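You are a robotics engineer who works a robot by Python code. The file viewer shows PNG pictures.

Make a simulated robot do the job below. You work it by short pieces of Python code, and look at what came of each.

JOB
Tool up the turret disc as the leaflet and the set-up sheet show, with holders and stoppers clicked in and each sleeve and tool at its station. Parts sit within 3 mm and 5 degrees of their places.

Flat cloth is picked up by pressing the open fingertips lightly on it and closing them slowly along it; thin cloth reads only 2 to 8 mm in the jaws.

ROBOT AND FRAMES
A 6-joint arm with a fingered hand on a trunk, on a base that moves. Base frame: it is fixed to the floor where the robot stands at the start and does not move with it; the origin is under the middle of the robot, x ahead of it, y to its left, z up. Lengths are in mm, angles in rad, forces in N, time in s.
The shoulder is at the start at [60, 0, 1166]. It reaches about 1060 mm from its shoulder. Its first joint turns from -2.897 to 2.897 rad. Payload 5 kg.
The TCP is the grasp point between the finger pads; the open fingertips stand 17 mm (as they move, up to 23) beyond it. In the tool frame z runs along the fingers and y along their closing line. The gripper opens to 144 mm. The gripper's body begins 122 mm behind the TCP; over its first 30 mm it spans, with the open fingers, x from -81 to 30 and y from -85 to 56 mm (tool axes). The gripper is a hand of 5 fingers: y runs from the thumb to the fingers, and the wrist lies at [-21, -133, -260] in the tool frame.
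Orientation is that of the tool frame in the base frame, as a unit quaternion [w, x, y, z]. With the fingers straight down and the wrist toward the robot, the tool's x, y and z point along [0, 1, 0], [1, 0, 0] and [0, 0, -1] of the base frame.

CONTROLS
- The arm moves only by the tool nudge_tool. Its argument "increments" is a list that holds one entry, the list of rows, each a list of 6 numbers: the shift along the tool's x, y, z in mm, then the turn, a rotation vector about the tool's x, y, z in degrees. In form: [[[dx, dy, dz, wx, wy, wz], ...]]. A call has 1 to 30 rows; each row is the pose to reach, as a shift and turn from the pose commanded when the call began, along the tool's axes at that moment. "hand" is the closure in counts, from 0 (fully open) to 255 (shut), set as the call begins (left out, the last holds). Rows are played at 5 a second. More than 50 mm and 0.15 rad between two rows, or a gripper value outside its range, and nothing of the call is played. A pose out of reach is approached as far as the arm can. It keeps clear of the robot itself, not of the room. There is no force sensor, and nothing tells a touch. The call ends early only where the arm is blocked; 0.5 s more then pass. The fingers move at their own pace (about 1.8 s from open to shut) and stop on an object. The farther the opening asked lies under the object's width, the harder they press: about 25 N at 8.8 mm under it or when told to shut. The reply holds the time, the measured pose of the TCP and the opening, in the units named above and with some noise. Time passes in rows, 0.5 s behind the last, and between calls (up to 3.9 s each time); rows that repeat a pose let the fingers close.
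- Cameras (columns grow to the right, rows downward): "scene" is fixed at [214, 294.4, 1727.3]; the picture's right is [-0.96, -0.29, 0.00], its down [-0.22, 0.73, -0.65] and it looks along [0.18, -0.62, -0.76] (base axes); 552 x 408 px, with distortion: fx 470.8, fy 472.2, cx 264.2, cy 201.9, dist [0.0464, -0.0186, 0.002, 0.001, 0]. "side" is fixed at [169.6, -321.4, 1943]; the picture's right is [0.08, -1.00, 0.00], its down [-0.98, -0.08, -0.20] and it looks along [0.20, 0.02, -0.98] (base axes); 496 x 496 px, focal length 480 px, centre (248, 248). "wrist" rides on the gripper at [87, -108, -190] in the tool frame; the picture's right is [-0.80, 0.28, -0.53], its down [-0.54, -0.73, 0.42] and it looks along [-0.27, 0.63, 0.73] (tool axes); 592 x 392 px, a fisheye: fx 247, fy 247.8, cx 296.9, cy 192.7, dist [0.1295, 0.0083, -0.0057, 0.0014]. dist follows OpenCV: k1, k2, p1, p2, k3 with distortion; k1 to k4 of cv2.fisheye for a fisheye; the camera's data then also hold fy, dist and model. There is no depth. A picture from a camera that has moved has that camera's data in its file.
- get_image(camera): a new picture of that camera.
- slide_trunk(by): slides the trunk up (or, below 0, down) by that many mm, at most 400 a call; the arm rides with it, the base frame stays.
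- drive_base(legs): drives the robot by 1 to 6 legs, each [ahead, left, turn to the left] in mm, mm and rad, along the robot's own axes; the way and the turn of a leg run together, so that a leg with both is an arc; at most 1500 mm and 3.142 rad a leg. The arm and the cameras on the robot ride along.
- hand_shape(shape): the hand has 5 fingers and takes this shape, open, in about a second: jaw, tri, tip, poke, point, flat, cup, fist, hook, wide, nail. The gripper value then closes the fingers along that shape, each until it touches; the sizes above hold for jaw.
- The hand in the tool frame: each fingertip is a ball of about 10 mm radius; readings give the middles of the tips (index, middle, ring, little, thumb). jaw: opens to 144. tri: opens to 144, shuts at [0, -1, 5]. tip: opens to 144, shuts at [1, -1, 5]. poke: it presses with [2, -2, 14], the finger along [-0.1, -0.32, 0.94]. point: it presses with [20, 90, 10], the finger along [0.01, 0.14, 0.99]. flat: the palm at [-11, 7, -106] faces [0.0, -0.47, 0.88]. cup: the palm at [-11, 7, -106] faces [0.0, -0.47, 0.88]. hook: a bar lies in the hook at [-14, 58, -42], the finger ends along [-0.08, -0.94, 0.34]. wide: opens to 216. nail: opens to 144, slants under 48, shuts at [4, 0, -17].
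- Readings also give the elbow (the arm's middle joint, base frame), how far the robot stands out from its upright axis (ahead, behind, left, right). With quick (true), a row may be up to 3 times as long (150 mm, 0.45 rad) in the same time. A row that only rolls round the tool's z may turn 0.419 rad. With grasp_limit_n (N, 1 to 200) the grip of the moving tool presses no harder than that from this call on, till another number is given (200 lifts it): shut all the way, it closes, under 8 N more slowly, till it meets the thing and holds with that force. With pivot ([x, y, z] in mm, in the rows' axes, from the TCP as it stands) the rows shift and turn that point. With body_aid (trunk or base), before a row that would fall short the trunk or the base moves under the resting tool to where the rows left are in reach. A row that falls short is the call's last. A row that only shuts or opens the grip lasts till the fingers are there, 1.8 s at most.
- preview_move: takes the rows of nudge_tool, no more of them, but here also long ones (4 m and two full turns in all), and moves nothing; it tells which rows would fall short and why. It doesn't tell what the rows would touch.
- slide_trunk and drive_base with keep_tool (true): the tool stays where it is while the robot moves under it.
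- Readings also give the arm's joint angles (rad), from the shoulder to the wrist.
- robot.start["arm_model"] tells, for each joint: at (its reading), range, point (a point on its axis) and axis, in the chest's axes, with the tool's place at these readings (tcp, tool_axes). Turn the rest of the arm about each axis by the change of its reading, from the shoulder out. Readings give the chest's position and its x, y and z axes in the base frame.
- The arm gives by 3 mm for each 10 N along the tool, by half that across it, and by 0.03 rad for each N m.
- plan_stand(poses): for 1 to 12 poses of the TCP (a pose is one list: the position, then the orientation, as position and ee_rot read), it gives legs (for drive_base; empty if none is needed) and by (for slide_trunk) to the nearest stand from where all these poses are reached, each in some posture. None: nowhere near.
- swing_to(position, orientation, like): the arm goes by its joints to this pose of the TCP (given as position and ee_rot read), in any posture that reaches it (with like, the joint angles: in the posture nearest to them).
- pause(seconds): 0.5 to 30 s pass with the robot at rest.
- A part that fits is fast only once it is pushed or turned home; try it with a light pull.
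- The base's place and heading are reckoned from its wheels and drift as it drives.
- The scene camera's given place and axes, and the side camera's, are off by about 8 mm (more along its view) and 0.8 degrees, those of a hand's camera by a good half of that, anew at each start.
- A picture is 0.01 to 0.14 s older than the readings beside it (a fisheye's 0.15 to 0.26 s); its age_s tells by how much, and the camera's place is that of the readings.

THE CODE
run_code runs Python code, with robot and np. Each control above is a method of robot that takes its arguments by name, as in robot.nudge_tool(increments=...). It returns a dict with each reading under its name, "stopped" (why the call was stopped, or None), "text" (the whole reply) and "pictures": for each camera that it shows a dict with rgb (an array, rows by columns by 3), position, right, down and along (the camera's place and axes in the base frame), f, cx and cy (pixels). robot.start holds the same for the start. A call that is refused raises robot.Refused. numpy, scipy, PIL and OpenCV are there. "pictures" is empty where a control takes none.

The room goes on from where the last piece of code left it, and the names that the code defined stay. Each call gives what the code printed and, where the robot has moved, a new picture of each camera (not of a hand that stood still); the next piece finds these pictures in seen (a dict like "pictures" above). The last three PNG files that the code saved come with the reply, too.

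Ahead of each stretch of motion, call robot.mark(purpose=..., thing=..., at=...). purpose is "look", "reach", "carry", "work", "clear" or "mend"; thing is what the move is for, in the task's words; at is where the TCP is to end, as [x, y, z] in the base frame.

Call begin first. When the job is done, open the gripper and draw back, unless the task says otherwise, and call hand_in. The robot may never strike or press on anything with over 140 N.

Request:
begin()

```text
The code runs in /workdir/runs/start0.
clock: 0.0
position: [-123.3, -428.8, 1107.7]
ee_rot: [0.0, 0.708, 0.707, 0.001]
gripper_width: 143.5
shape: jaw
fingertips: [[9.1, 80.8, 4.5], [-16.5, 82.3, 5.9], [-38.3, 82.4, -0.4], [-61.0, 80.2, -25.6], [-0.3, -82.7, 3.6]]
joint angles: [2.182, 0.337, 0.0, 1.618, -0.113, 1.939, -2.908]
elbow: [-28.2, -124.4, 1484.4]
trunk travel left (down, up): [-575.0, 15.0]
robot x, y, heading: [0.6, 0.2, 0.0]
stands out: [319.0, 324.0, 319.0, 518.0]
chest position: [-1.1, -0.3, 1165.7]
chest axes: [[1.0, 0.0, 0.0011], [0.0, 1.0, 0.0009], [-0.0011, -0.0009, 1.0]]
at 0 s; pictures: scene, wrist, side
```

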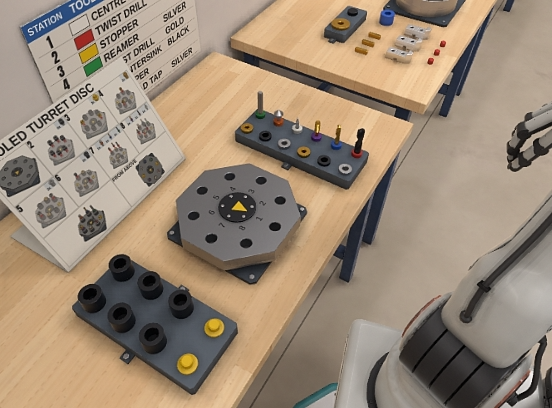

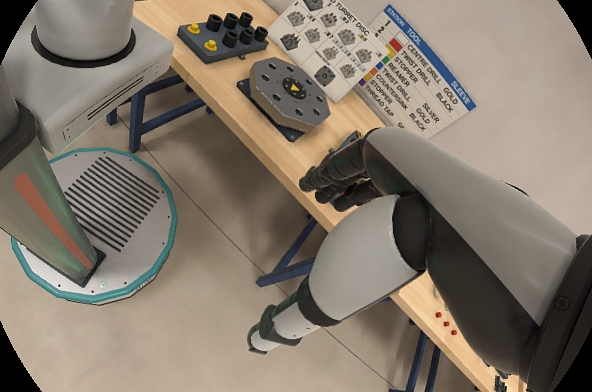

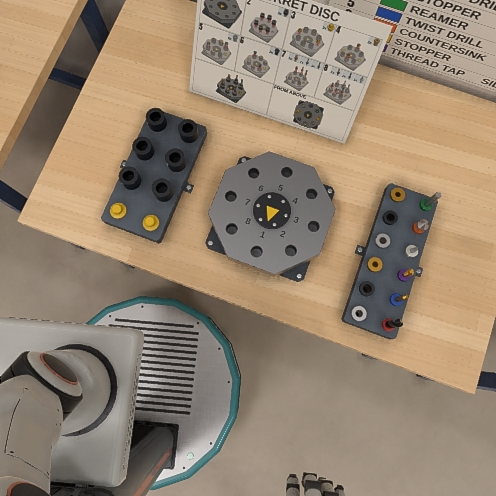

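```python
import numpy as np, cv2
from PIL import Image
print(robot.start.keys())
for k,v in robot.start.items():
    if k not in('pictures',): print(k, v)
for k,p in robot.start['pictures'].items():
    print(k,{a:(b if a!='rgb' else b.shape) for a,b in p.items()})
def save(rgb,name,box=None,s=3):
    im=Image.fromarray(np.asarray(rgb).astype(np.uint8))
    if box: im=im.crop(box)
    im=im.resize((int(im.width*s),int(im.height*s)),Image.LANCZOS)
    im.save(name)
P=robot.start['pictures']
save(P['scene']['rgb'],'a.png',(0,0,230,280),5)
save(P['side']['rgb'],'b.png',(180,0,496,160),5)
save(P['wrist']['rgb'],'c.png',(250,0,490,160),6)
```

```text
dict_keys(['stopped', 'text', 'clock', 'position', 'ee_rot', 'gripper_width', 'shape', 'fingertips', 'joint angles', 'elbow', 'trunk travel left (down, up)', 'robot x, y, heading', 'stands out', 'chest position', 'chest axes', 'pictures', 'arm_model'])
stopped None
text clock: 0.0
position: [-123.3, -428.8, 1107.7]
ee_rot: [0.0, 0.708, 0.707, 0.001]
gripper_width: 143.5
shape: jaw
fingertips: [[9.1, 80.8, 4.5], [-16.5, 82.3, 5.9], [-38.3, 82.4, -0.4], [-61.0, 80.2, -25.6], [-0.3, -82.7, 3.6]]
joint angles: [2.182, 0.337, 0.0, 1.618, -0.113, 1.939, -2.908]
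elbow: [-28.2, -124.4, 1484.4]
trunk travel left (down, up): [-575.0, 15.0]
robot x, y, heading: [0.6, 0.2, 0.0]
stands out: [319.0, 324.0, 319.0, 518.0]
chest position: [-1.1, -0.3, 1165.7]
chest axes: [[1.0, 0.0, 0.0011], [0.0, 1.0, 0.0009], [-0.0011, -0.0009, 1.0]]
clock 0.0
position [-123.3, -428.8, 1107.7]
ee_rot [0.0, 0.708, 0.707, 0.001]
gripper_width 143.5
shape jaw
fingertips [[9.1, 80.8, 4.5], [-16.5, 82.3, 5.9], [-38.3, 82.4, -0.4], [-61.0, 80.2, -25.6], [-0.3, -82.7, 3.6]]
joint angles [2.182, 0.337, 0.0, 1.618, -0.113, 1.939, -2.908]
elbow [-28.2, -124.4, 1484.4]
trunk travel left (down, up) [-575.0, 15.0]
robot x, y, heading [0.6, 0.2, 0.0]
stands out [319.0, 324.0, 319.0, 518.0]
chest position [-1.1, -0.3, 1165.7]
chest axes [[1.0, 0.0, 0.0011], [0.0, 1.0, 0.0009], [-0.0011, -0.0009, 1.0]]
arm_model {'at': [2.18131, 0.33702, 0.0, 1.61827, -0.11397, 1.93889, -2.90807], 'range': [[-2.86234, 2.86234], [-1.46608, 2.05949], [0.0, 0.0], [0.03491, 2.56563], [-2.86234, 2.86234], [-2.86234, 2.86234], [-3.00197, 3.00197]], 'point': [[61.1, 0.9, -171.5], [61.3, 1.0, 0.2], [41.3, -27.7, 100.4], [-26.5, -124.8, 321.3], [-104.7, -236.6, 308.5], [-253.1, -448.6, 204.2], [-211.1, -448.6, 148.2]], 'axis': [[-0.0011, -0.0009, -1.0], [0.8193, -0.5733, -0.0004], [0.0, 0.0, 0.0], [0.8193, -0.5733, -0.0004], [-0.5319, -0.7598, -0.3739], [0.4599, -0.8431, -0.2787], [0.6008, -0.0013, -0.7994]], 'slides': [False, False, False, False, False, False, False], 'tcp': [-120.1, -427.6, -56.2], 'tool_axes': [[0.0009, 1.0, -0.0009], [1.0, -0.0009, -0.0013], [-0.0013, -0.0009, -1.0]]}
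scene {'position': array([ 214. ,  294.4, 1727.3]), 'right': array([-0.9581, -0.2865,  0.    ]), 'down': array([-0.2189,  0.7319, -0.6453]), 'along': array([ 0.1849, -0.6183, -0.7639]), 'f': 470.8, 'cx': 264.2, 'cy': 201.9, 'fy': 472.2, 'dist': array([ 0.0464, -0.0186,  0.002 ,  0.001 ,  0.    ]), 'model': 'radial', 'age_s': 0.108, 'rgb': (408, 552, 3)}
wrist {'position': array([-229.3, -341.8, 1296.9]), 'right': array([ 0.2829, -0.7978,  0.5325]), 'down': array([-0.7269, -0.5405, -0.4237]), 'along': array([ 0.6258, -0.2673, -0.7327]), 'f': 247.0, 'cx': 296.9, 'cy': 192.7, 'fy': 247.8, 'dist': array([ 0.1295,  0.0083, -0.0057,  0.0014]), 'model': 'fisheye', 'age_s': 0.214, 'rgb': (392, 592, 3)}
side {'position': array([ 169.6, -321.4, 1943. ]), 'right': array([ 0.0837, -0.9965,  0.    ]), 'down': array([-0.9755, -0.0819, -0.204 ]), 'along': array([ 0.2033,  0.0171, -0.979 ]), 'f': 479.9, 'cx': 248.0, 'cy': 248.0, 'age_s': 0.115, 'rgb': (496, 496, 3)}
at 0 s; pictures: a.png, b.png, c.png
```

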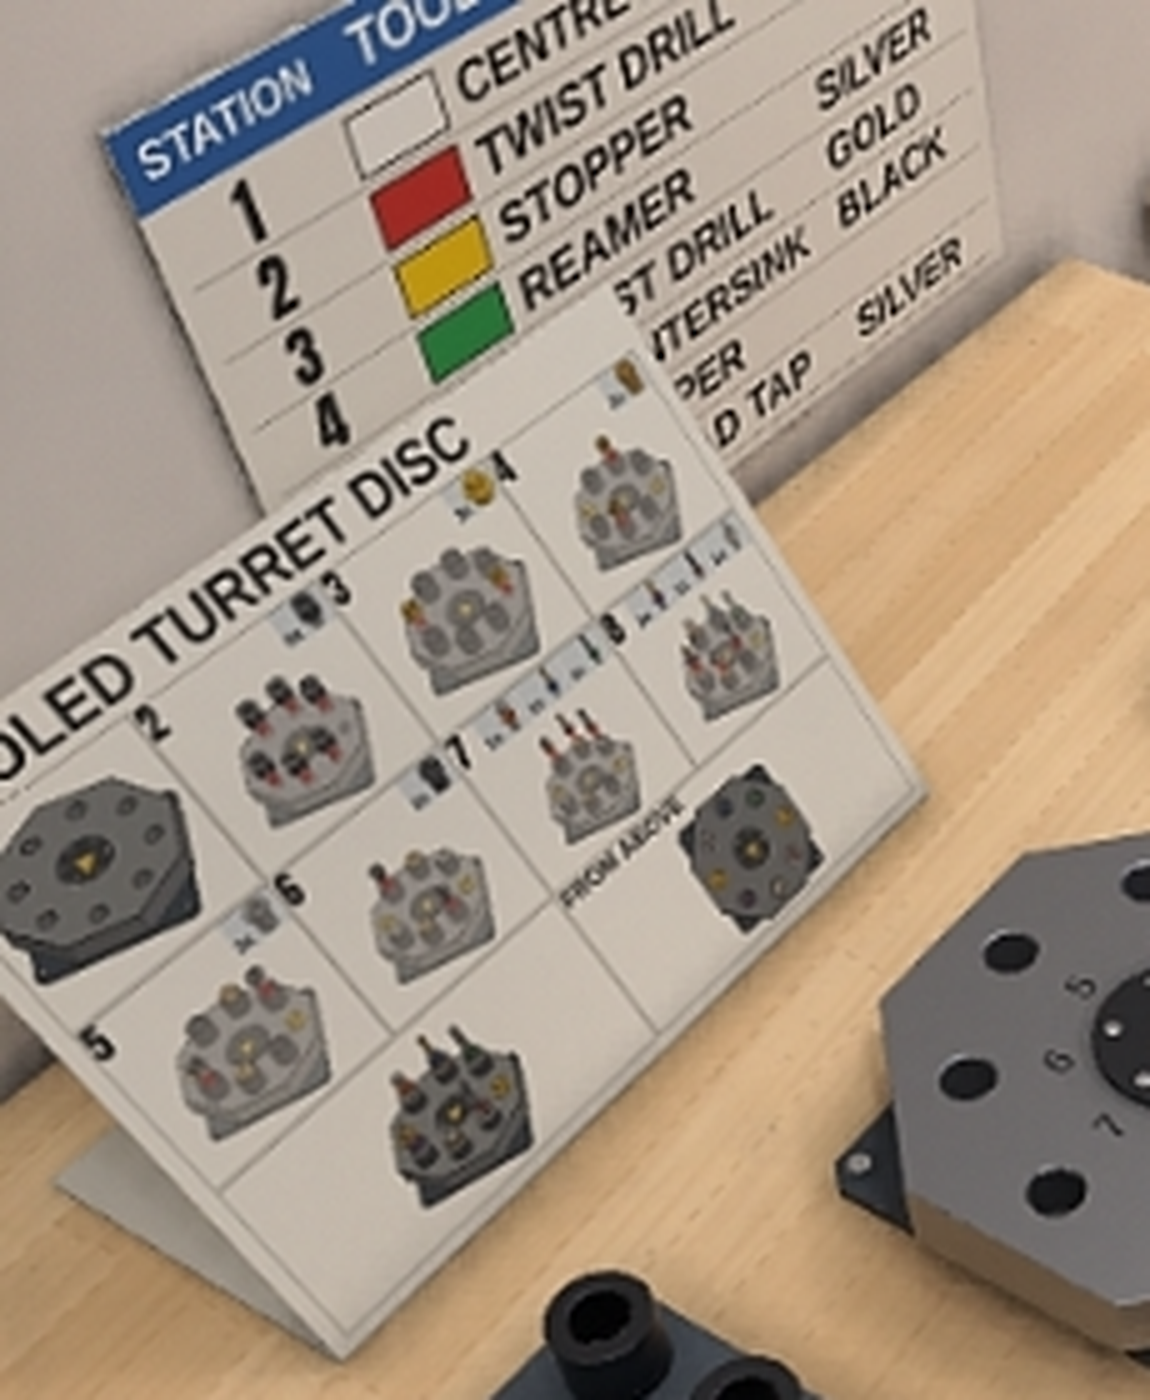

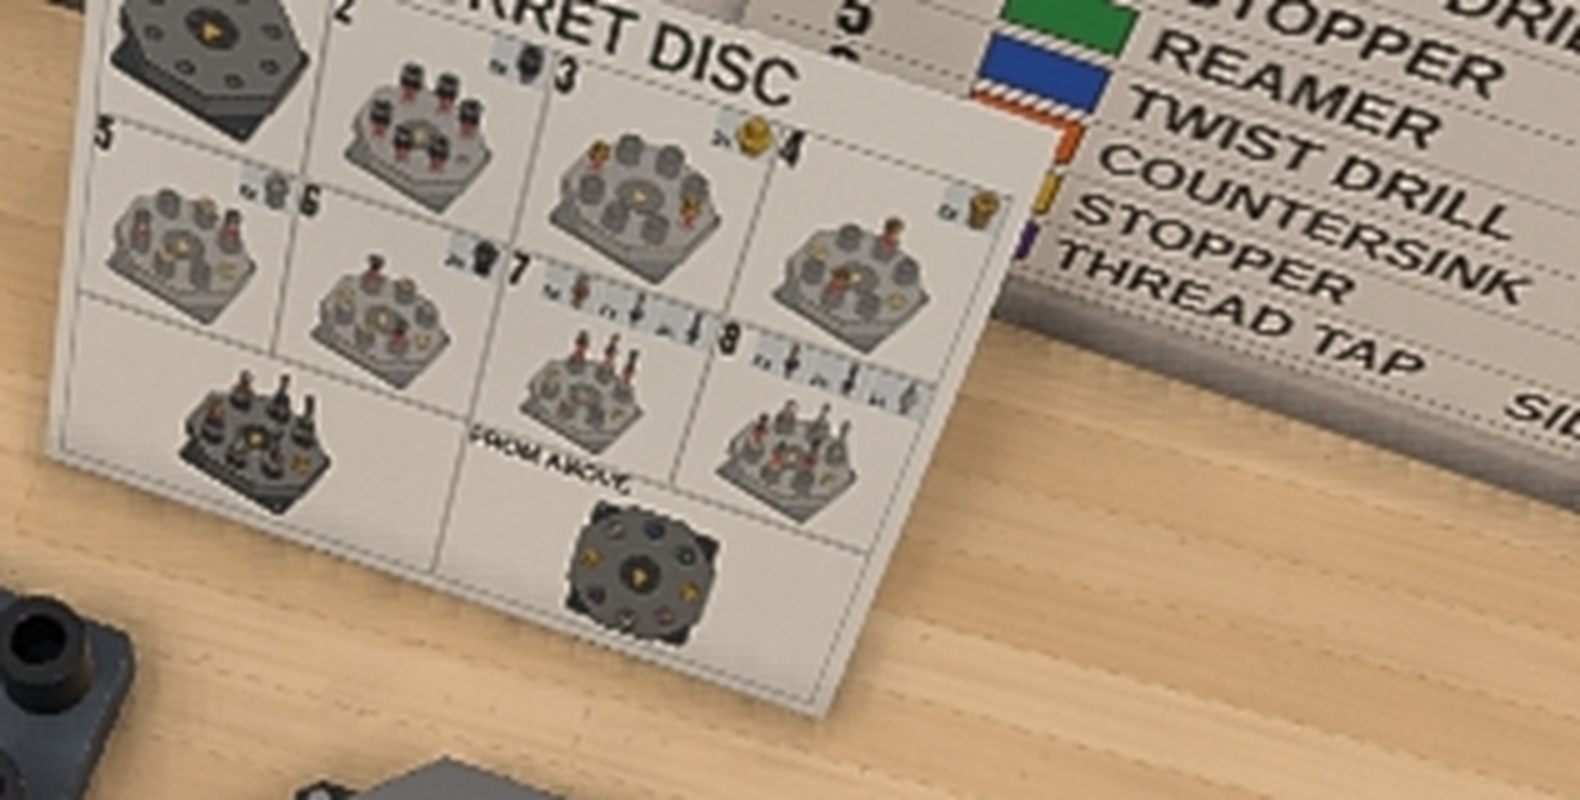

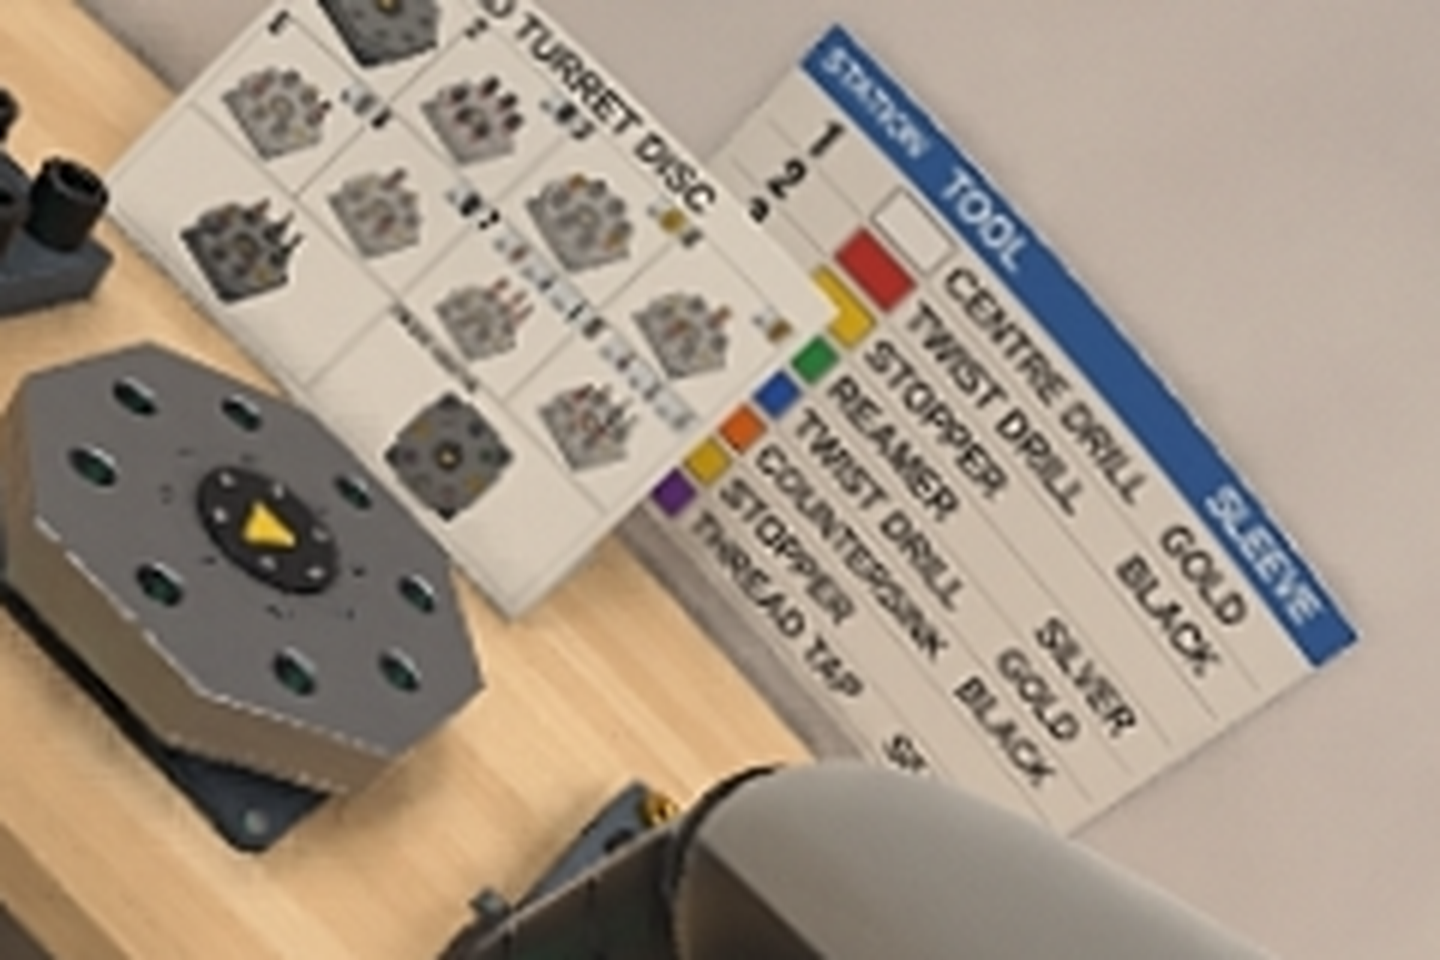

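```python
def avg(cam,n=6):
    ims=[]
    for i in range(n):
        r=robot.get_image(camera=cam)
        p=r['pictures'][cam]
        ims.append(p['rgb'].astype(float))
    q=dict(p); q['rgb']=np.mean(ims,0); q['r']=r
    return q
S0=avg('scene',8); D0=avg('side',8); W0=avg('wrist',8)
print(S0['r']['text'])
for n,q in (('S0',S0),('D0',D0),('W0',W0)):
    np.save(n+'.npy',q['rgb'])
save(S0['rgb'],'a.png',(220,80,380,200),9)
save(S0['rgb'],'b.png',(60,240,250,400),8)
save(S0['rgb'],'c.png',(155,150,320,295),9)
```

```text
taken
at 0 s; pictures: a.png, b.png, c.png
```

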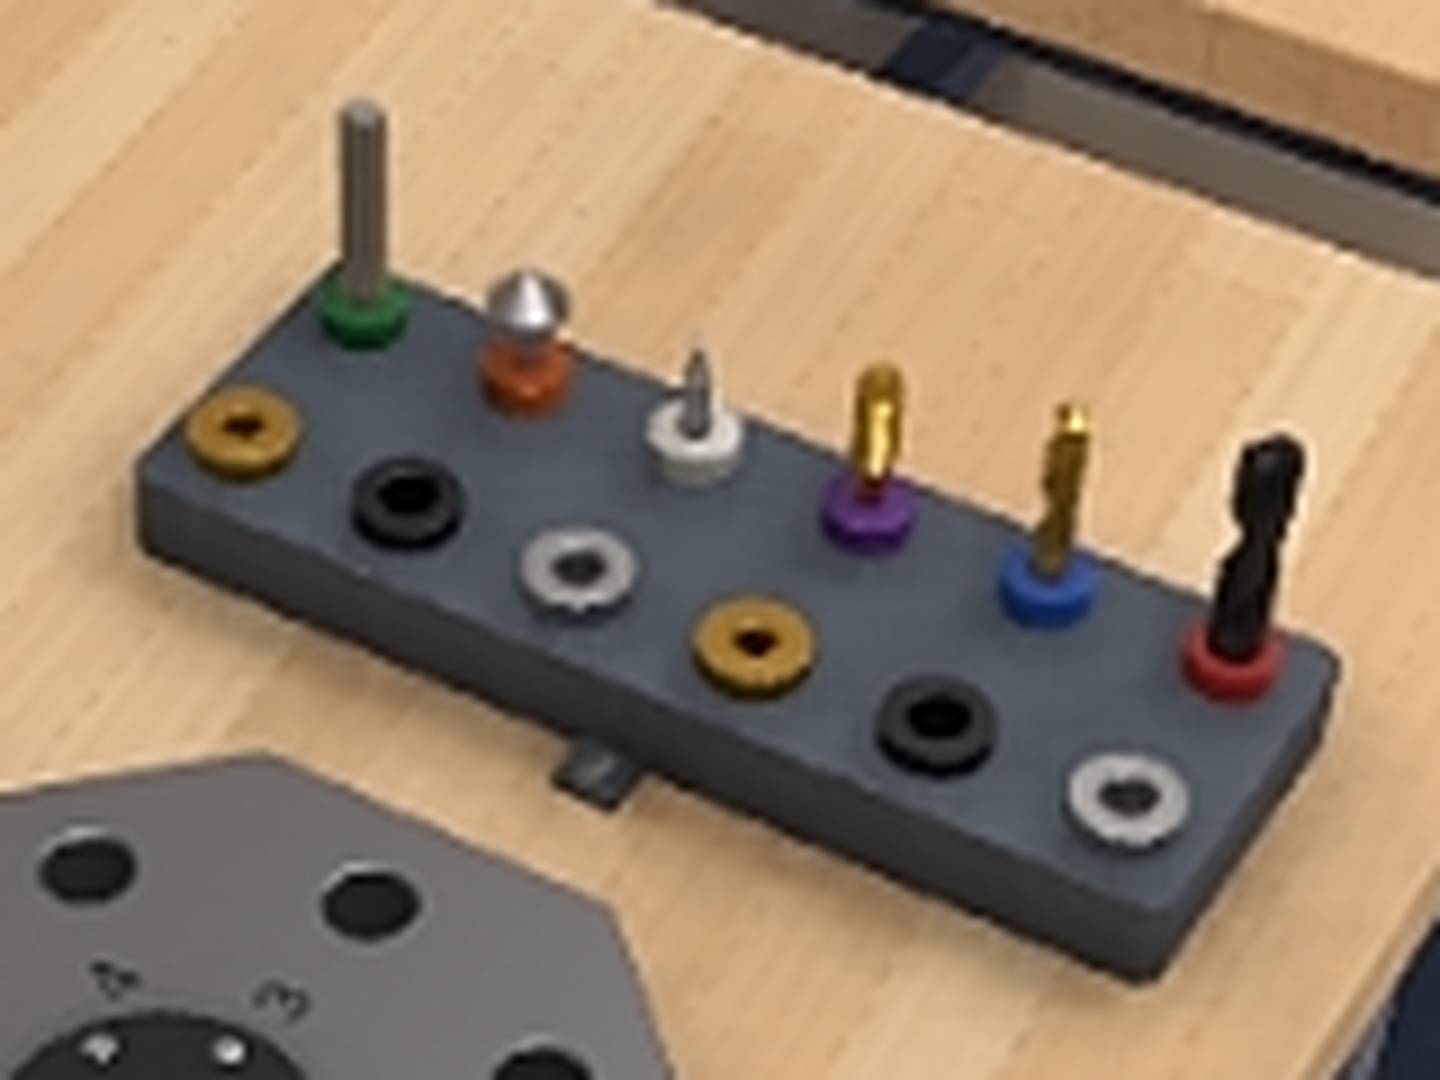

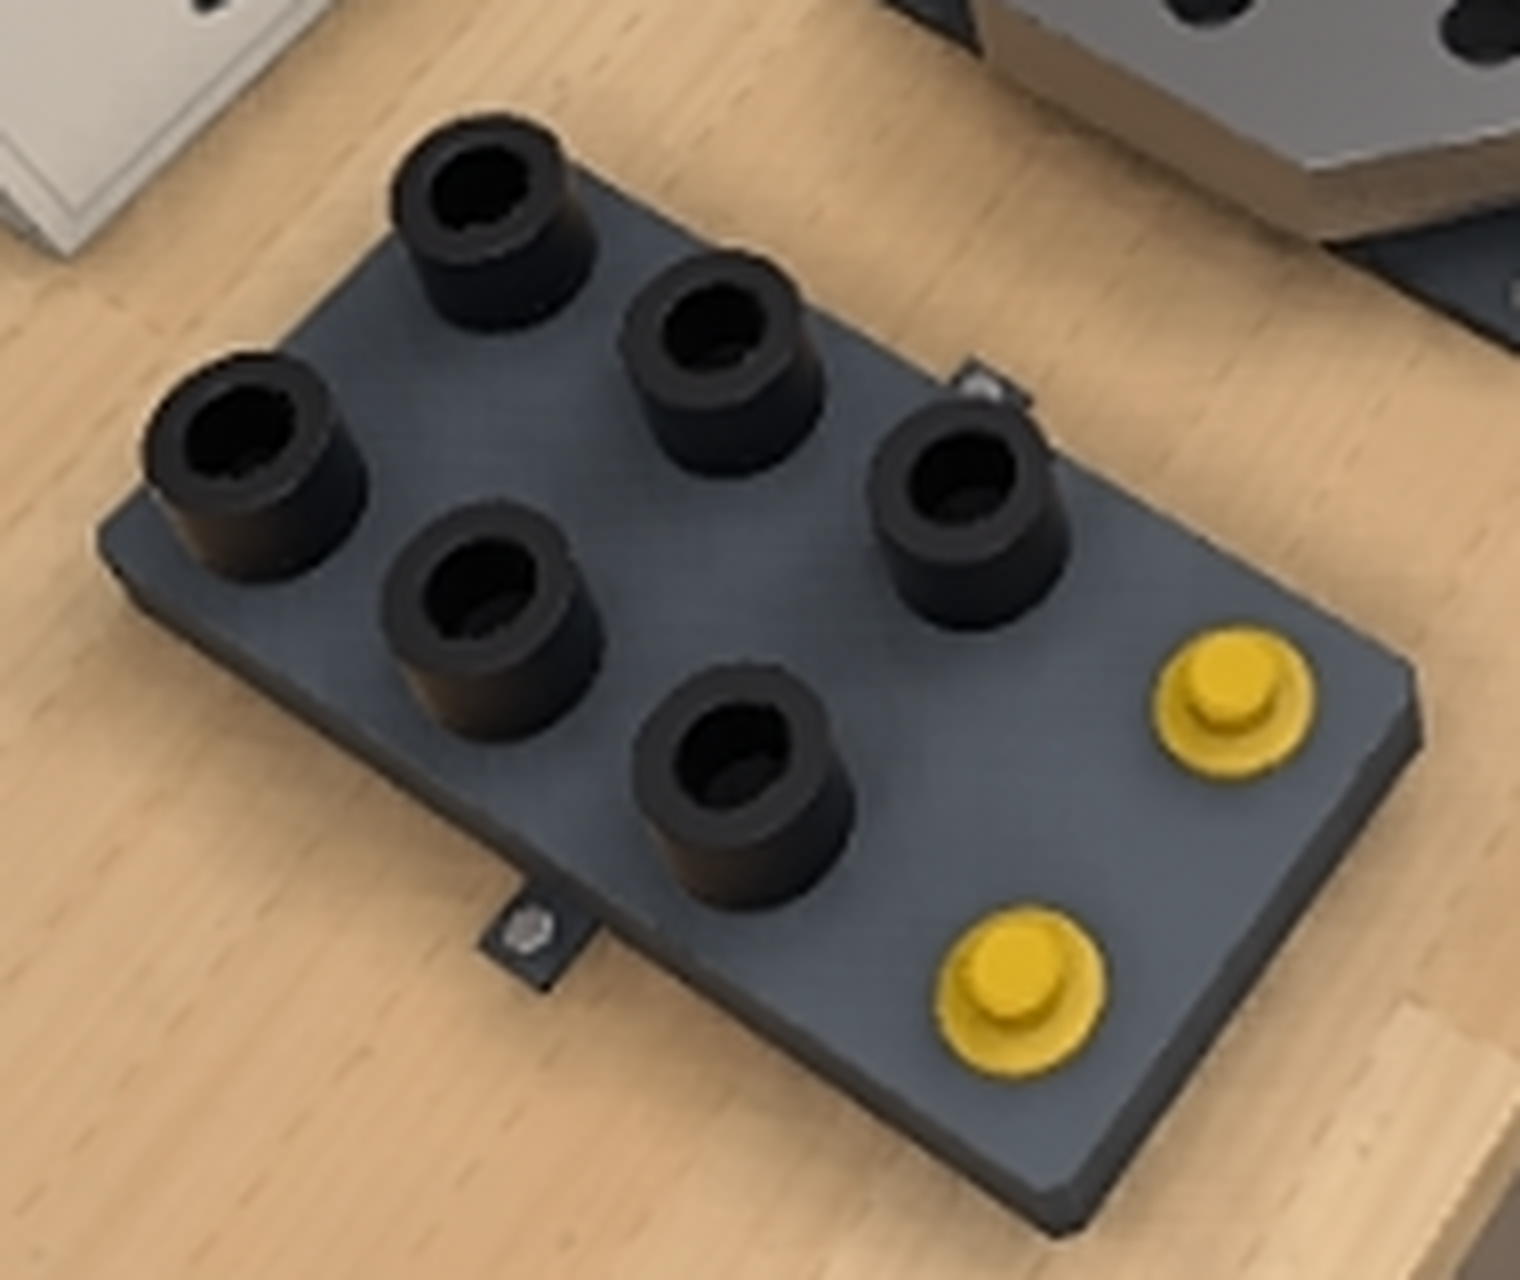

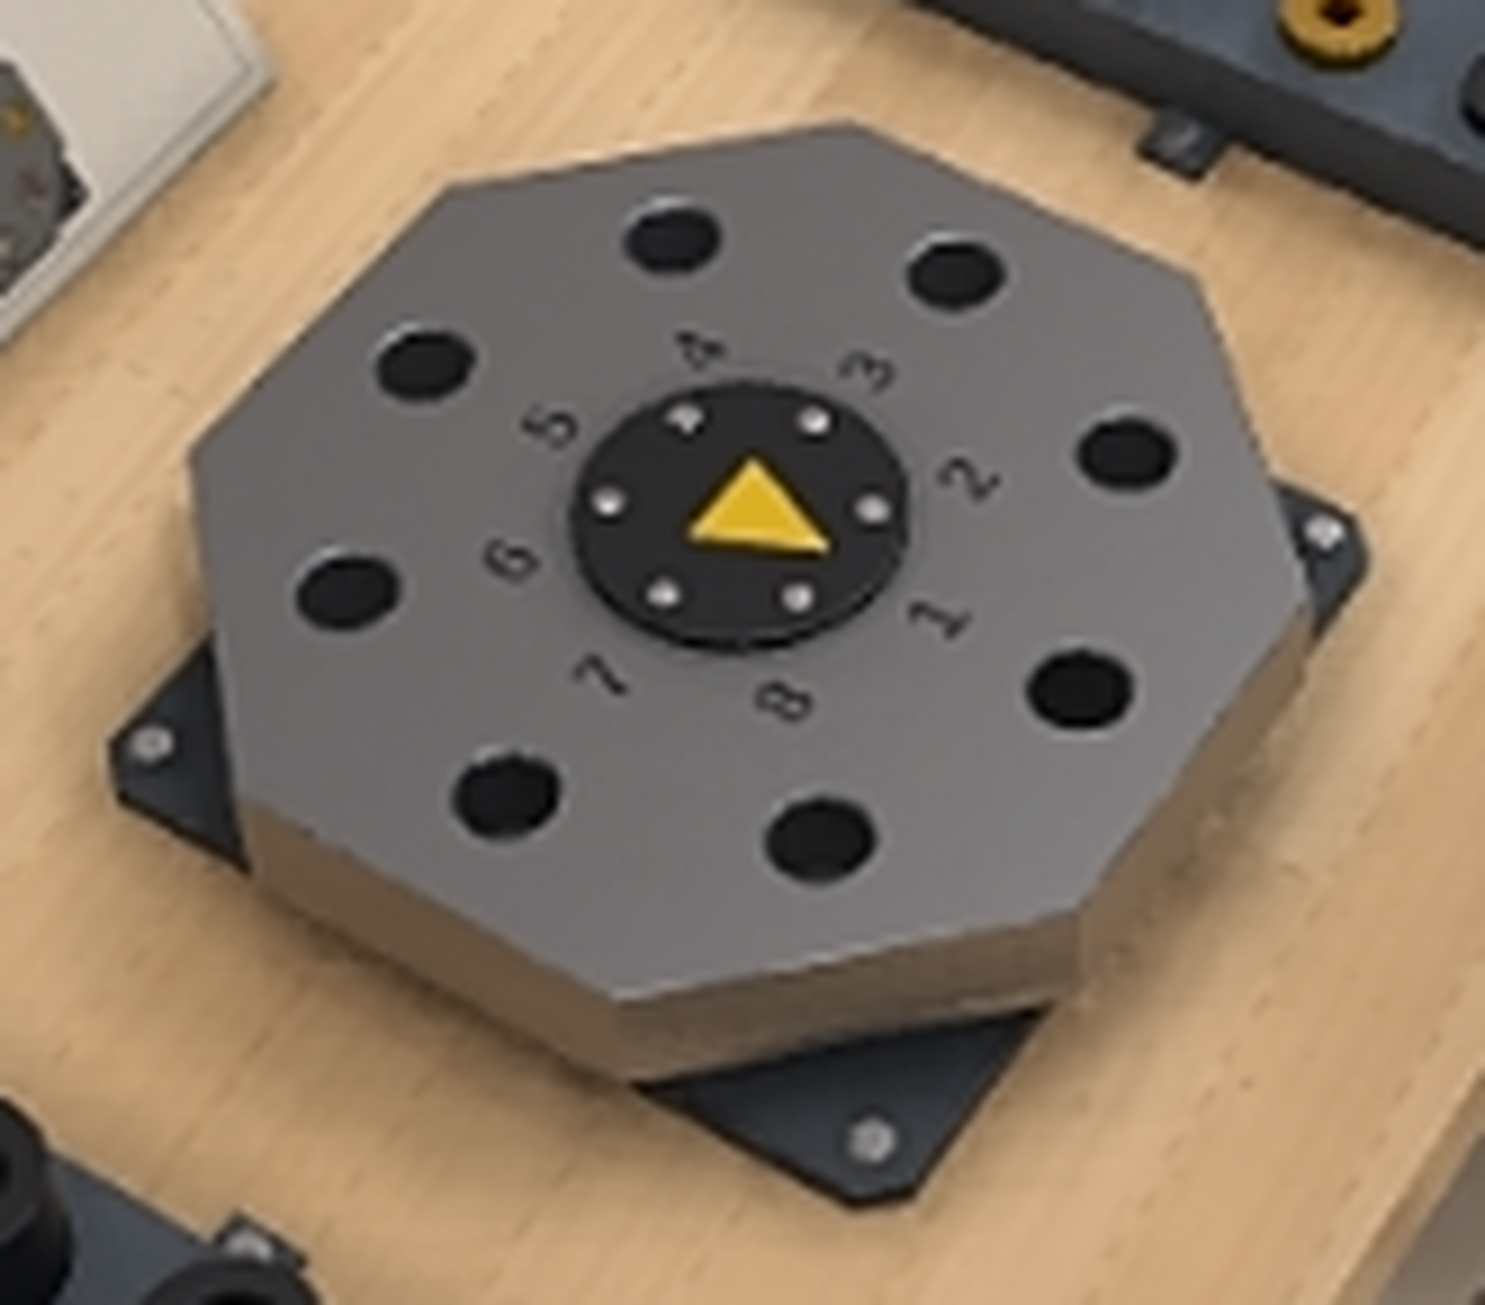

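```python
save(D0['rgb'],'a.png',(330,170,460,350),8)
save(D0['rgb'],'b.png',(90,95,220,250),9)
save(D0['rgb'],'c.png',(195,140,345,290),9)
```

```text
at 0 s; pictures: a.png, b.png, c.png
```

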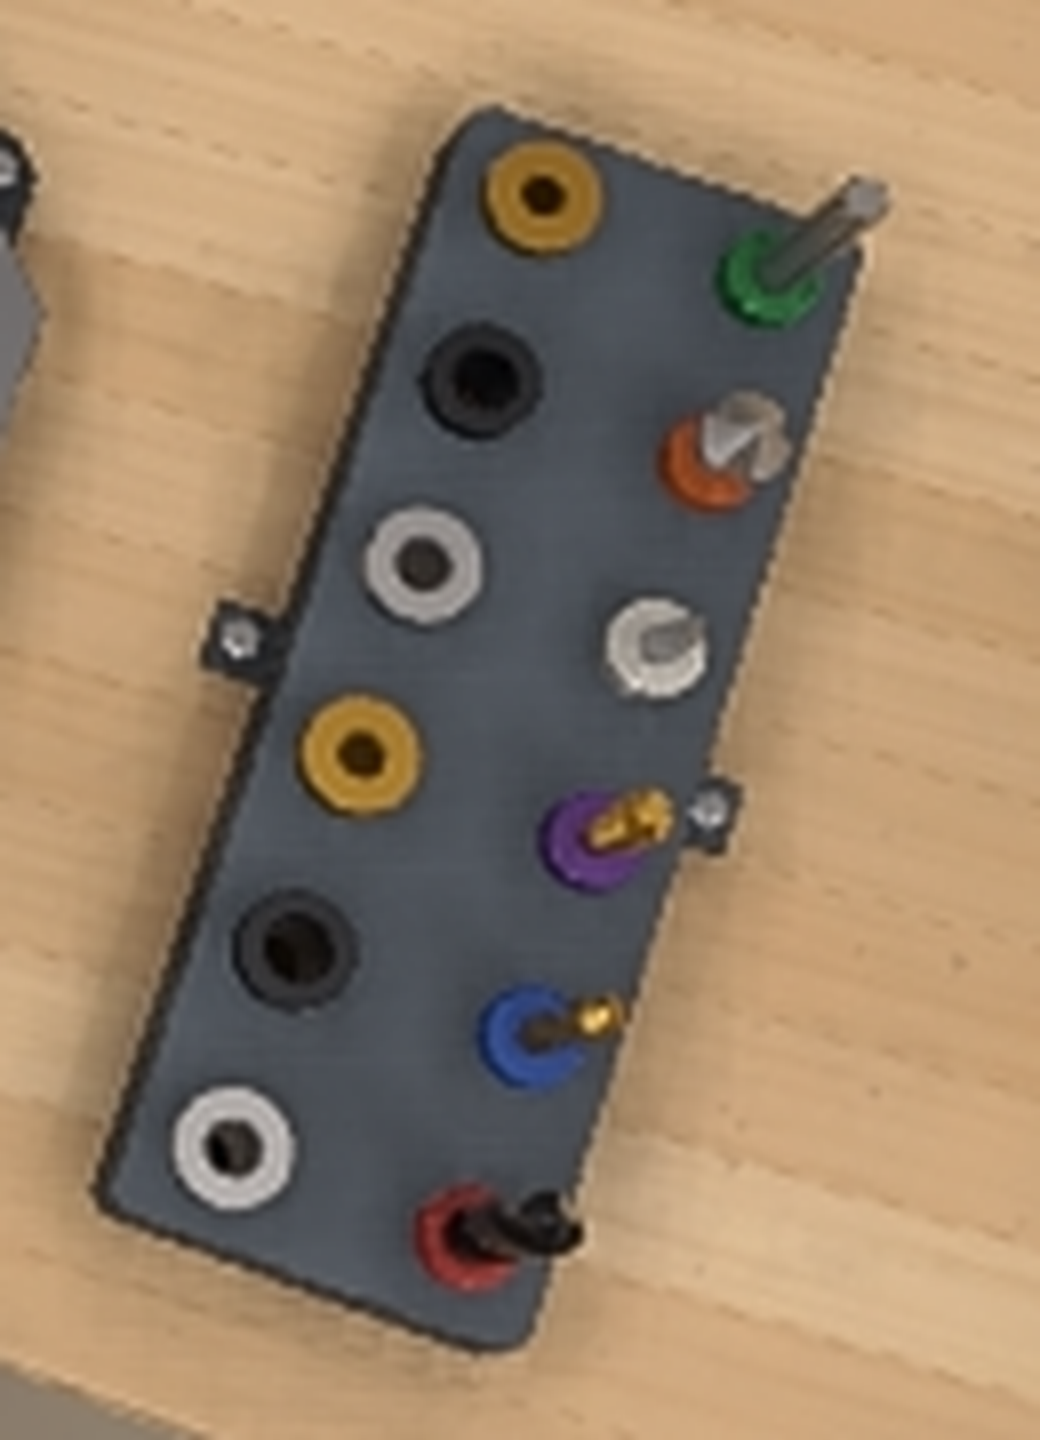

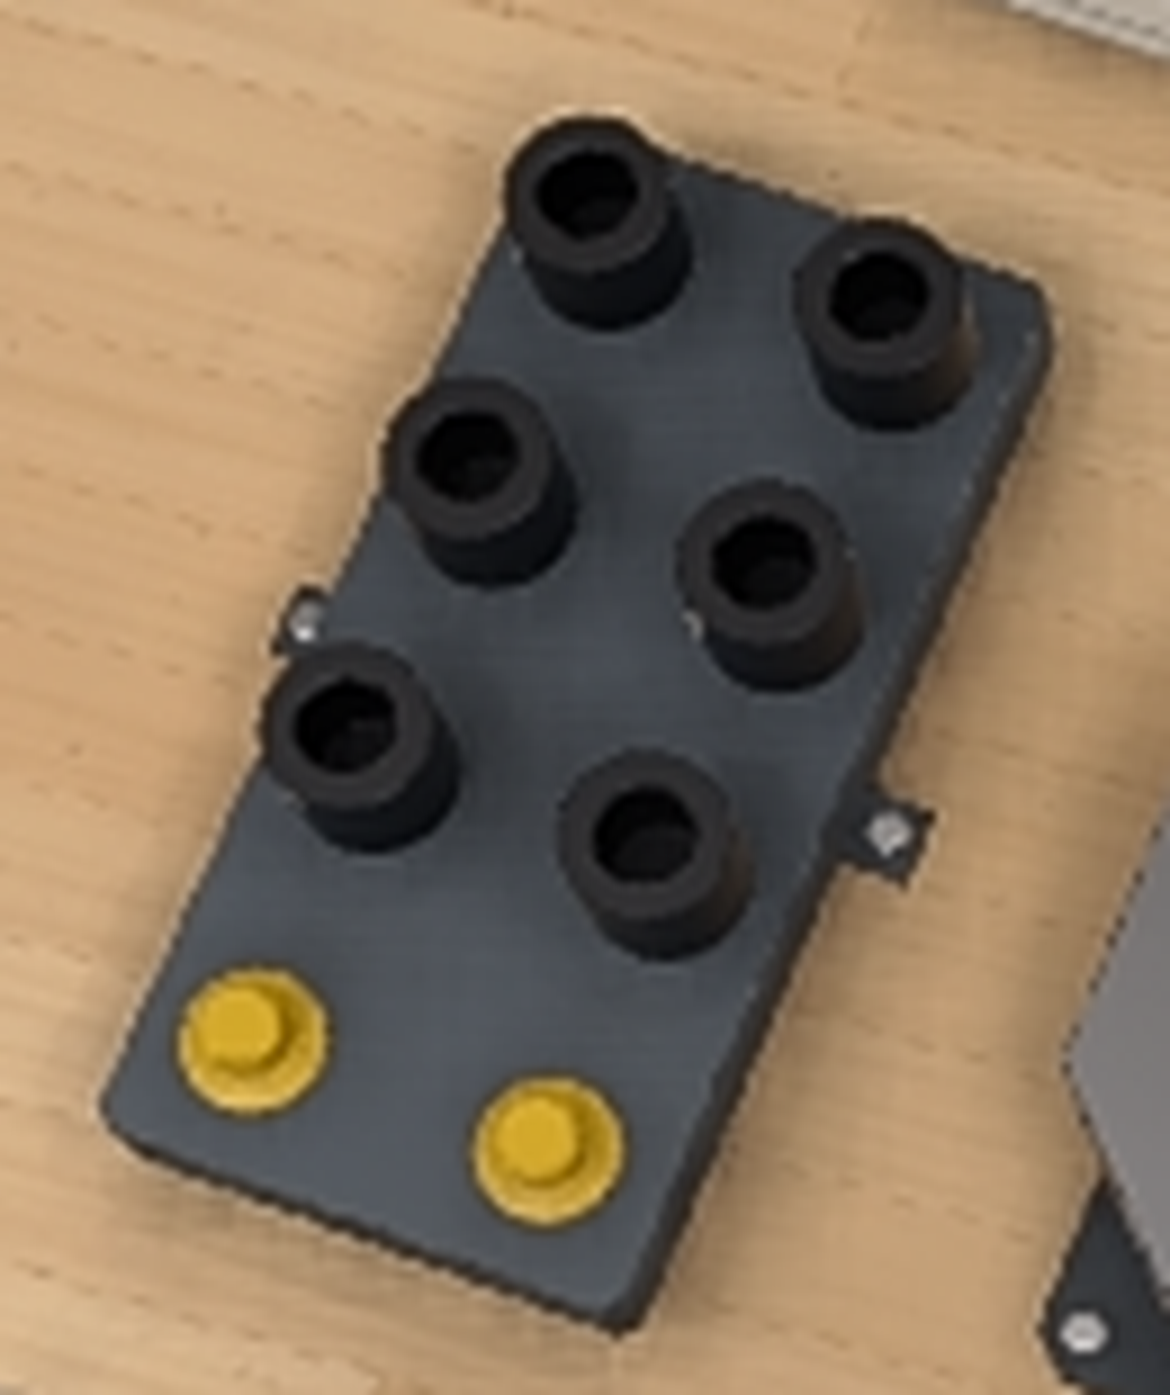

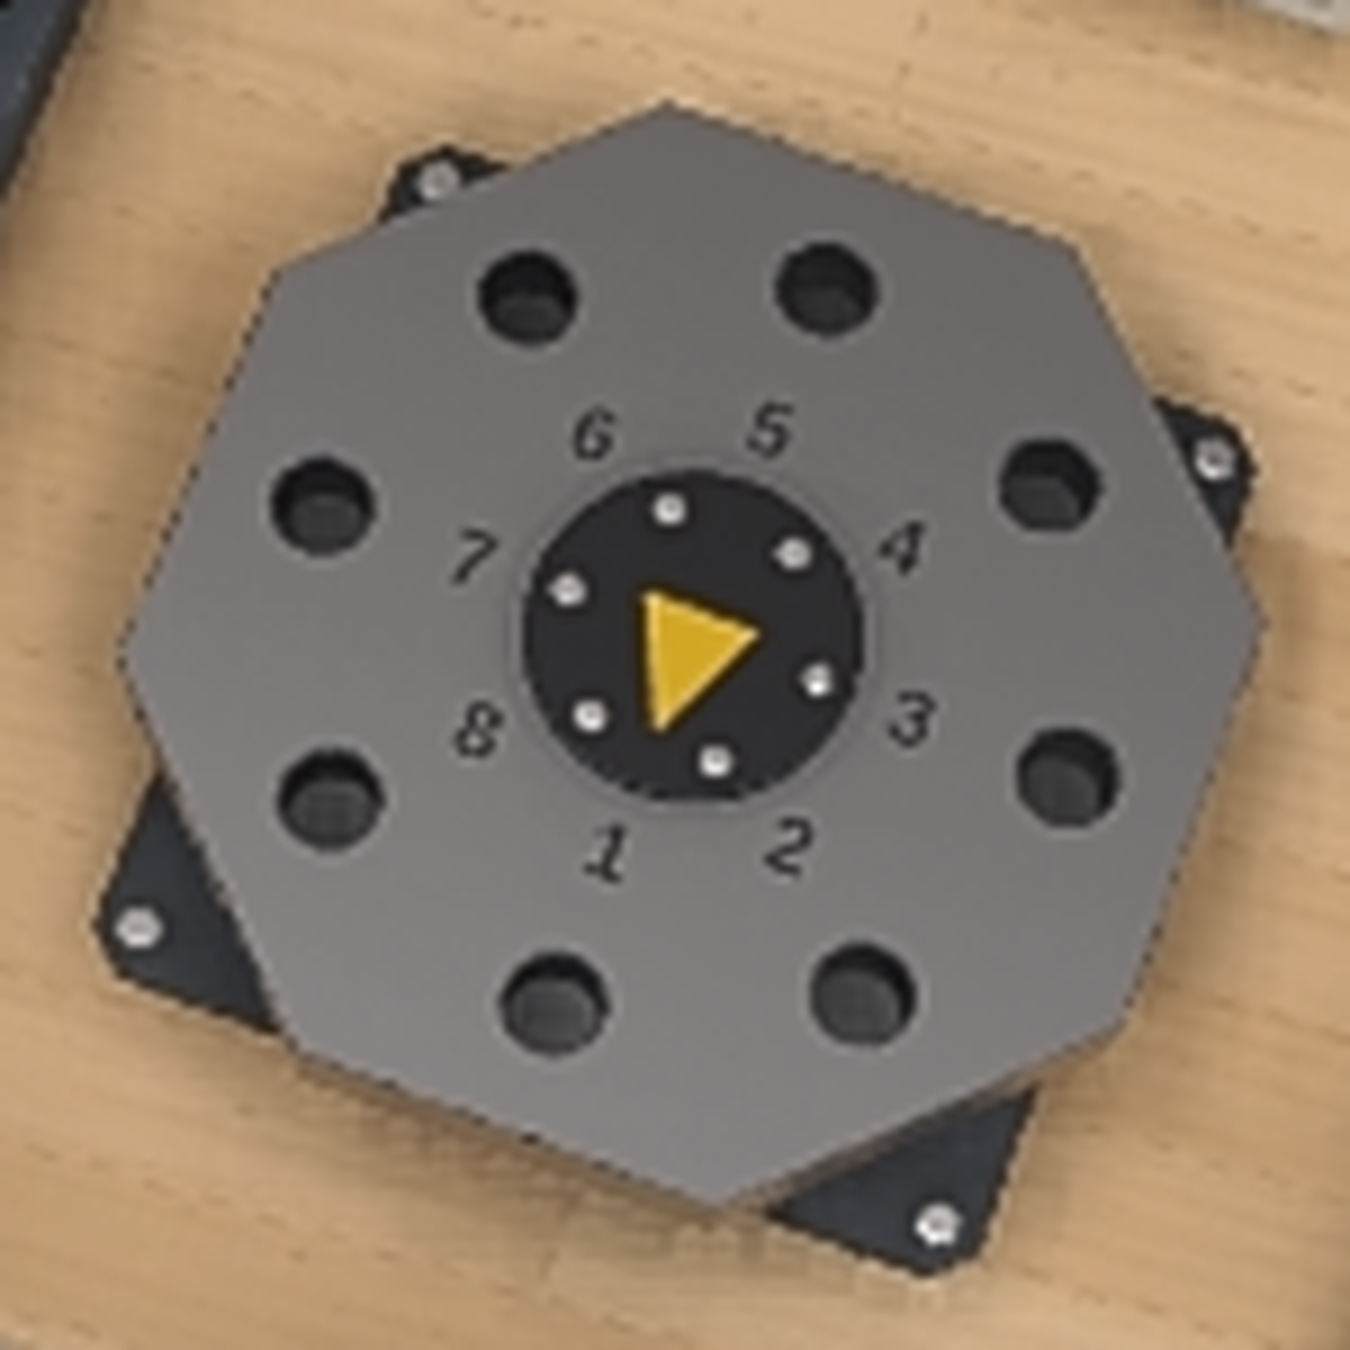

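```python
from scipy.spatial.transform import Rotation as Rot
from scipy.optimize import least_squares
def camR(c): return np.array([c['right'],c['down'],c['along']],float)  # rows
def proj(c,X,R=None,pos=None):
    R=camR(c) if R is None else R
    pos=np.array(c['position'],float) if pos is None else pos
    X=np.atleast_2d(X)
    p=(X-pos)@R.T
    x=p[:,0]/p[:,2]; y=p[:,1]/p[:,2]
    m=c.get('model')
    fx=c['f']; fy=c.get('fy',fx)
    if m=='fisheye':
        r=np.hypot(p[:,0],p[:,1]); th=np.arctan2(r,p[:,2]); k=c['dist']
        td=th*(1+k[0]*th**2+k[1]*th**4+k[2]*th**6+k[3]*th**8)
        x=p[:,0]/np.maximum(r,1e-9)*td; y=p[:,1]/np.maximum(r,1e-9)*td
    elif m=='radial':
        k1,k2,p1,p2,k3=c['dist']; r2=x*x+y*y; g=1+k1*r2+k2*r2**2+k3*r2**3
        x,y=x*g+2*p1*x*y+p2*(r2+2*x*x), y*g+p1*(r2+2*y*y)+2*p2*x*y
    return np.stack([fx*x+c['cx'],fy*y+c['cy']],1)
def ray(c,uv,R=None):
    R=camR(c) if R is None else R
    uv=np.atleast_2d(np.array(uv,float))
    fx=c['f']; fy=c.get('fy',fx)
    xd=(uv[:,0]-c['cx'])/fx; yd=(uv[:,1]-c['cy'])/fy
    m=c.get('model')
    if m=='fisheye':
        td=np.hypot(xd,yd); th=td.copy(); k=c['dist']
        for i in range(30):
            f=th*(1+k[0]*th**2+k[1]*th**4+k[2]*th**6+k[3]*th**8)-td
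            df=1+3*k[0]*th**2+5*k[1]*th**4+7*k[2]*th**6+9*k[3]*th**8
            th=th-f/df
        s=np.sin(th)/np.maximum(td,1e-9)
        d=np.stack([xd*s,yd*s,np.cos(th)],1)
    else:
        x,y=xd.copy(),yd.copy()
        if m=='radial':
            k1,k2,p1,p2,k3=c['dist']
            for i in range(20):
                r2=x*x+y*y; g=1+k1*r2+k2*r2**2+k3*r2**3
                x,y=(xd-2*p1*x*y-p2*(r2+2*x*x))/g,(yd-p1*(r2+2*y*y)-2*p2*x*y)/g
        d=np.stack([x,y,np.ones_like(x)],1); d/=np.linalg.norm(d,axis=1)[:,None]
    return d@R
def tri(obs):
    A=np.zeros((3,3)); b=np.zeros(3)
    for c,uv in obs:
        d=ray(c,uv)[0]; M=np.eye(3)-np.outer(d,d); A+=M; b+=M@np.array(c['position'])
    X=np.linalg.solve(A,b)
    return X,[np.round(proj(c,X)[0]-uv,2) for c,uv in obs]
def cr(o,s,d): return {k:np.array(o)+np.array(v)/s for k,v in d.items()}
od={};os_={}
od.update(cr((195,140),9,{'H1':(554,1004),'H2':(863,994),'H3':(1068,777),'H4':(1050,485),'H5':(827,289),'H6':(528,298),'H7':(323,505),'H8':(331,799),'p8':(139,928),'p2':(937,1224),'p4':(1214,459),'p6':(438,181)}))
os_.update(cr((155,150),9,{'H1':(1080,689),'H2':(1127,454),'H3':(956,273),'H4':(673,237),'H5':(425,363),'H6':(348,591),'H7':(506,795),'H8':(821,839),'p8':(872,1141),'p2':(1323,529),'p6':(151,743)}))
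od.update(cr((90,95),9,{'hA':(588,192),'hB':(879,295),'hC':(467,457),'hD':(763,561),'hE':(346,727),'hF':(645,834),'sA':(243,1027),'sB':(540,1137),'tl':(305,626),'tr':(888,833)}))
os_.update(cr((60,240),8,{'hA':(240,430),'hB':(479,186),'hC':(480,585),'hD':(714,326),'hE':(733,754),'hF':(962,476),'sA':(1014,966),'sB':(1232,679),'tl':(528,929),'tr':(980,388)}))
od.update(cr((330,170),8,{'g1':(544,196),'b1':(484,379),'v1':(425,564),'g2':(362,754),'b2':(297,948),'v2':(234,1147),'ul':(240,638),'greentip':(866,198),'whitetip':(700,627),'bluetip':(602,1016),'redtip':(552,1222),'purpletip':(648,812),'orangetip':(757,430)}))
os_.update(cr((220,80),9,{'g1':(243,427),'b1':(408,495),'v1':(578,567),'g2':(755,641),'b2':(937,717),'v2':(1128,796),'ul':(597,768),'greentip':(362,112),'whitetip':(699,345),'bluetip':(1072,412),'redtip':(1272,452),'purpletip':(882,377),'orangetip':(529,270)}))
X0={}
for k in od:
    if k in os_:
        X0[k],e=tri([(D0,od[k]),(S0,os_[k])]); print(k,np.round(X0[k],1),e)
```

```text
H1 [ 377.6 -322.8  888.9] [array([-0.14,  1.91]), array([-1.82, -0.65])]
H2 [ 386.5 -399.2  889.5] [array([-0.13,  1.88]), array([-1.72, -0.61])]
H3 [ 446.8 -446.9  890.2] [array([-0.07,  1.6 ]), array([-1.42, -0.52])]
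H4 [ 523.9 -438.2  889.5] [array([-0.02,  1.34]), array([-1.18, -0.45])]
H5 [ 572.6 -378.2  887.3] [array([0.  , 1.36]), array([-1.24, -0.49])]
H6 [ 563.7 -301.5  886.3] [array([0.  , 1.51]), array([-1.43, -0.56])]
H7 [ 503.3 -253.8  886. ] [array([-0.04,  1.72]), array([-1.68, -0.65])]
H8 [ 425.7 -262.8  886.9] [array([-0.11,  1.91]), array([-1.87, -0.7 ])]
p8 [ 398.3 -213.2  839.9] [array([-0.14,  1.94]), array([-1.99, -0.74])]
p2 [ 337.6 -425.3  845.4] [array([-0.14,  1.72]), array([-1.58, -0.53])]
p6 [ 612.9 -273.6  839. ] [array([0.03, 1.4 ]), array([-1.37, -0.53])]
hA [685.3 -57.2 888.3] [array([0.14, 1.56]), array([-1.76, -0.64])]
hB [ 661.8 -137.2  890. ] [array([0.1 , 1.57]), array([-1.65, -0.63])]
hC [607.4 -35.3 890.2] [array([0.1 , 1.64]), array([-1.86, -0.68])]
hD [ 584.4 -115.6  891.6] [array([0.05, 1.75]), array([-1.87, -0.71])]
hE [530.9 -13.6 889.5] [array([0.03, 1.87]), array([-2.16, -0.8 ])]
hF [507.6 -94.2 892.2] [array([-0.02,  1.98]), array([-2.15, -0.82])]
sA [453.9   7.8 870.1] [array([-0.08,  2.06]), array([-2.43, -0.91])]
sB [430.8 -72.3 870.7] [array([-0.13,  2.2 ]), array([-2.45, -0.93])]
tl [580.5  19.1 829.5] [array([0.06, 1.42]), array([-1.7 , -0.59])]
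tr [ 532.9 -146.6  834. ] [array([-0.01,  1.63]), array([-1.73, -0.65])]
g1 [ 545.8 -641.2  871.2] [array([-0.01,  1.17]), array([-0.95, -0.35])]
b1 [ 488.5 -624.6  872.6] [array([-0.03,  1.22]), array([-1.  , -0.36])]
v1 [ 431.9 -609.1  872.3] [array([-0.06,  1.42]), array([-1.17, -0.41])]
g2 [ 374.7 -592.5  873.3] [array([-0.09,  1.61]), array([-1.35, -0.45])]
b2 [ 317.7 -575.7  874.5] [array([-0.12,  1.72]), array([-1.46, -0.46])]
v2 [ 260.6 -560.1  874.7] [array([-0.16,  1.95]), array([-1.68, -0.5 ])]
ul [ 413.4 -565.   836.6] [array([-0.08,  1.56]), array([-1.33, -0.46])]
greentip [ 527.  -706.5  944.6] [array([-0. ,  1.1]), array([-0.84, -0.31])]
whitetip [ 412.9 -675.9  906.7] [array([-0.01,  1.04]), array([-0.83, -0.26])]
bluetip [ 298.4 -640.8  937.9] [array([-0.07,  1.42]), array([-1.16, -0.33])]
redtip [ 242.2 -624.8  950.7] [array([-0.12,  1.8 ]), array([-1.48, -0.4 ])]
purpletip [ 355.6 -656.4  924.4] [array([-0.08,  1.57]), array([-1.26, -0.4 ])]
orangetip [ 469.2 -689.4  911.4] [array([-0.  ,  0.98]), array([-0.78, -0.26])]
at 0 s; pictures: none, as the robot has not moved
```

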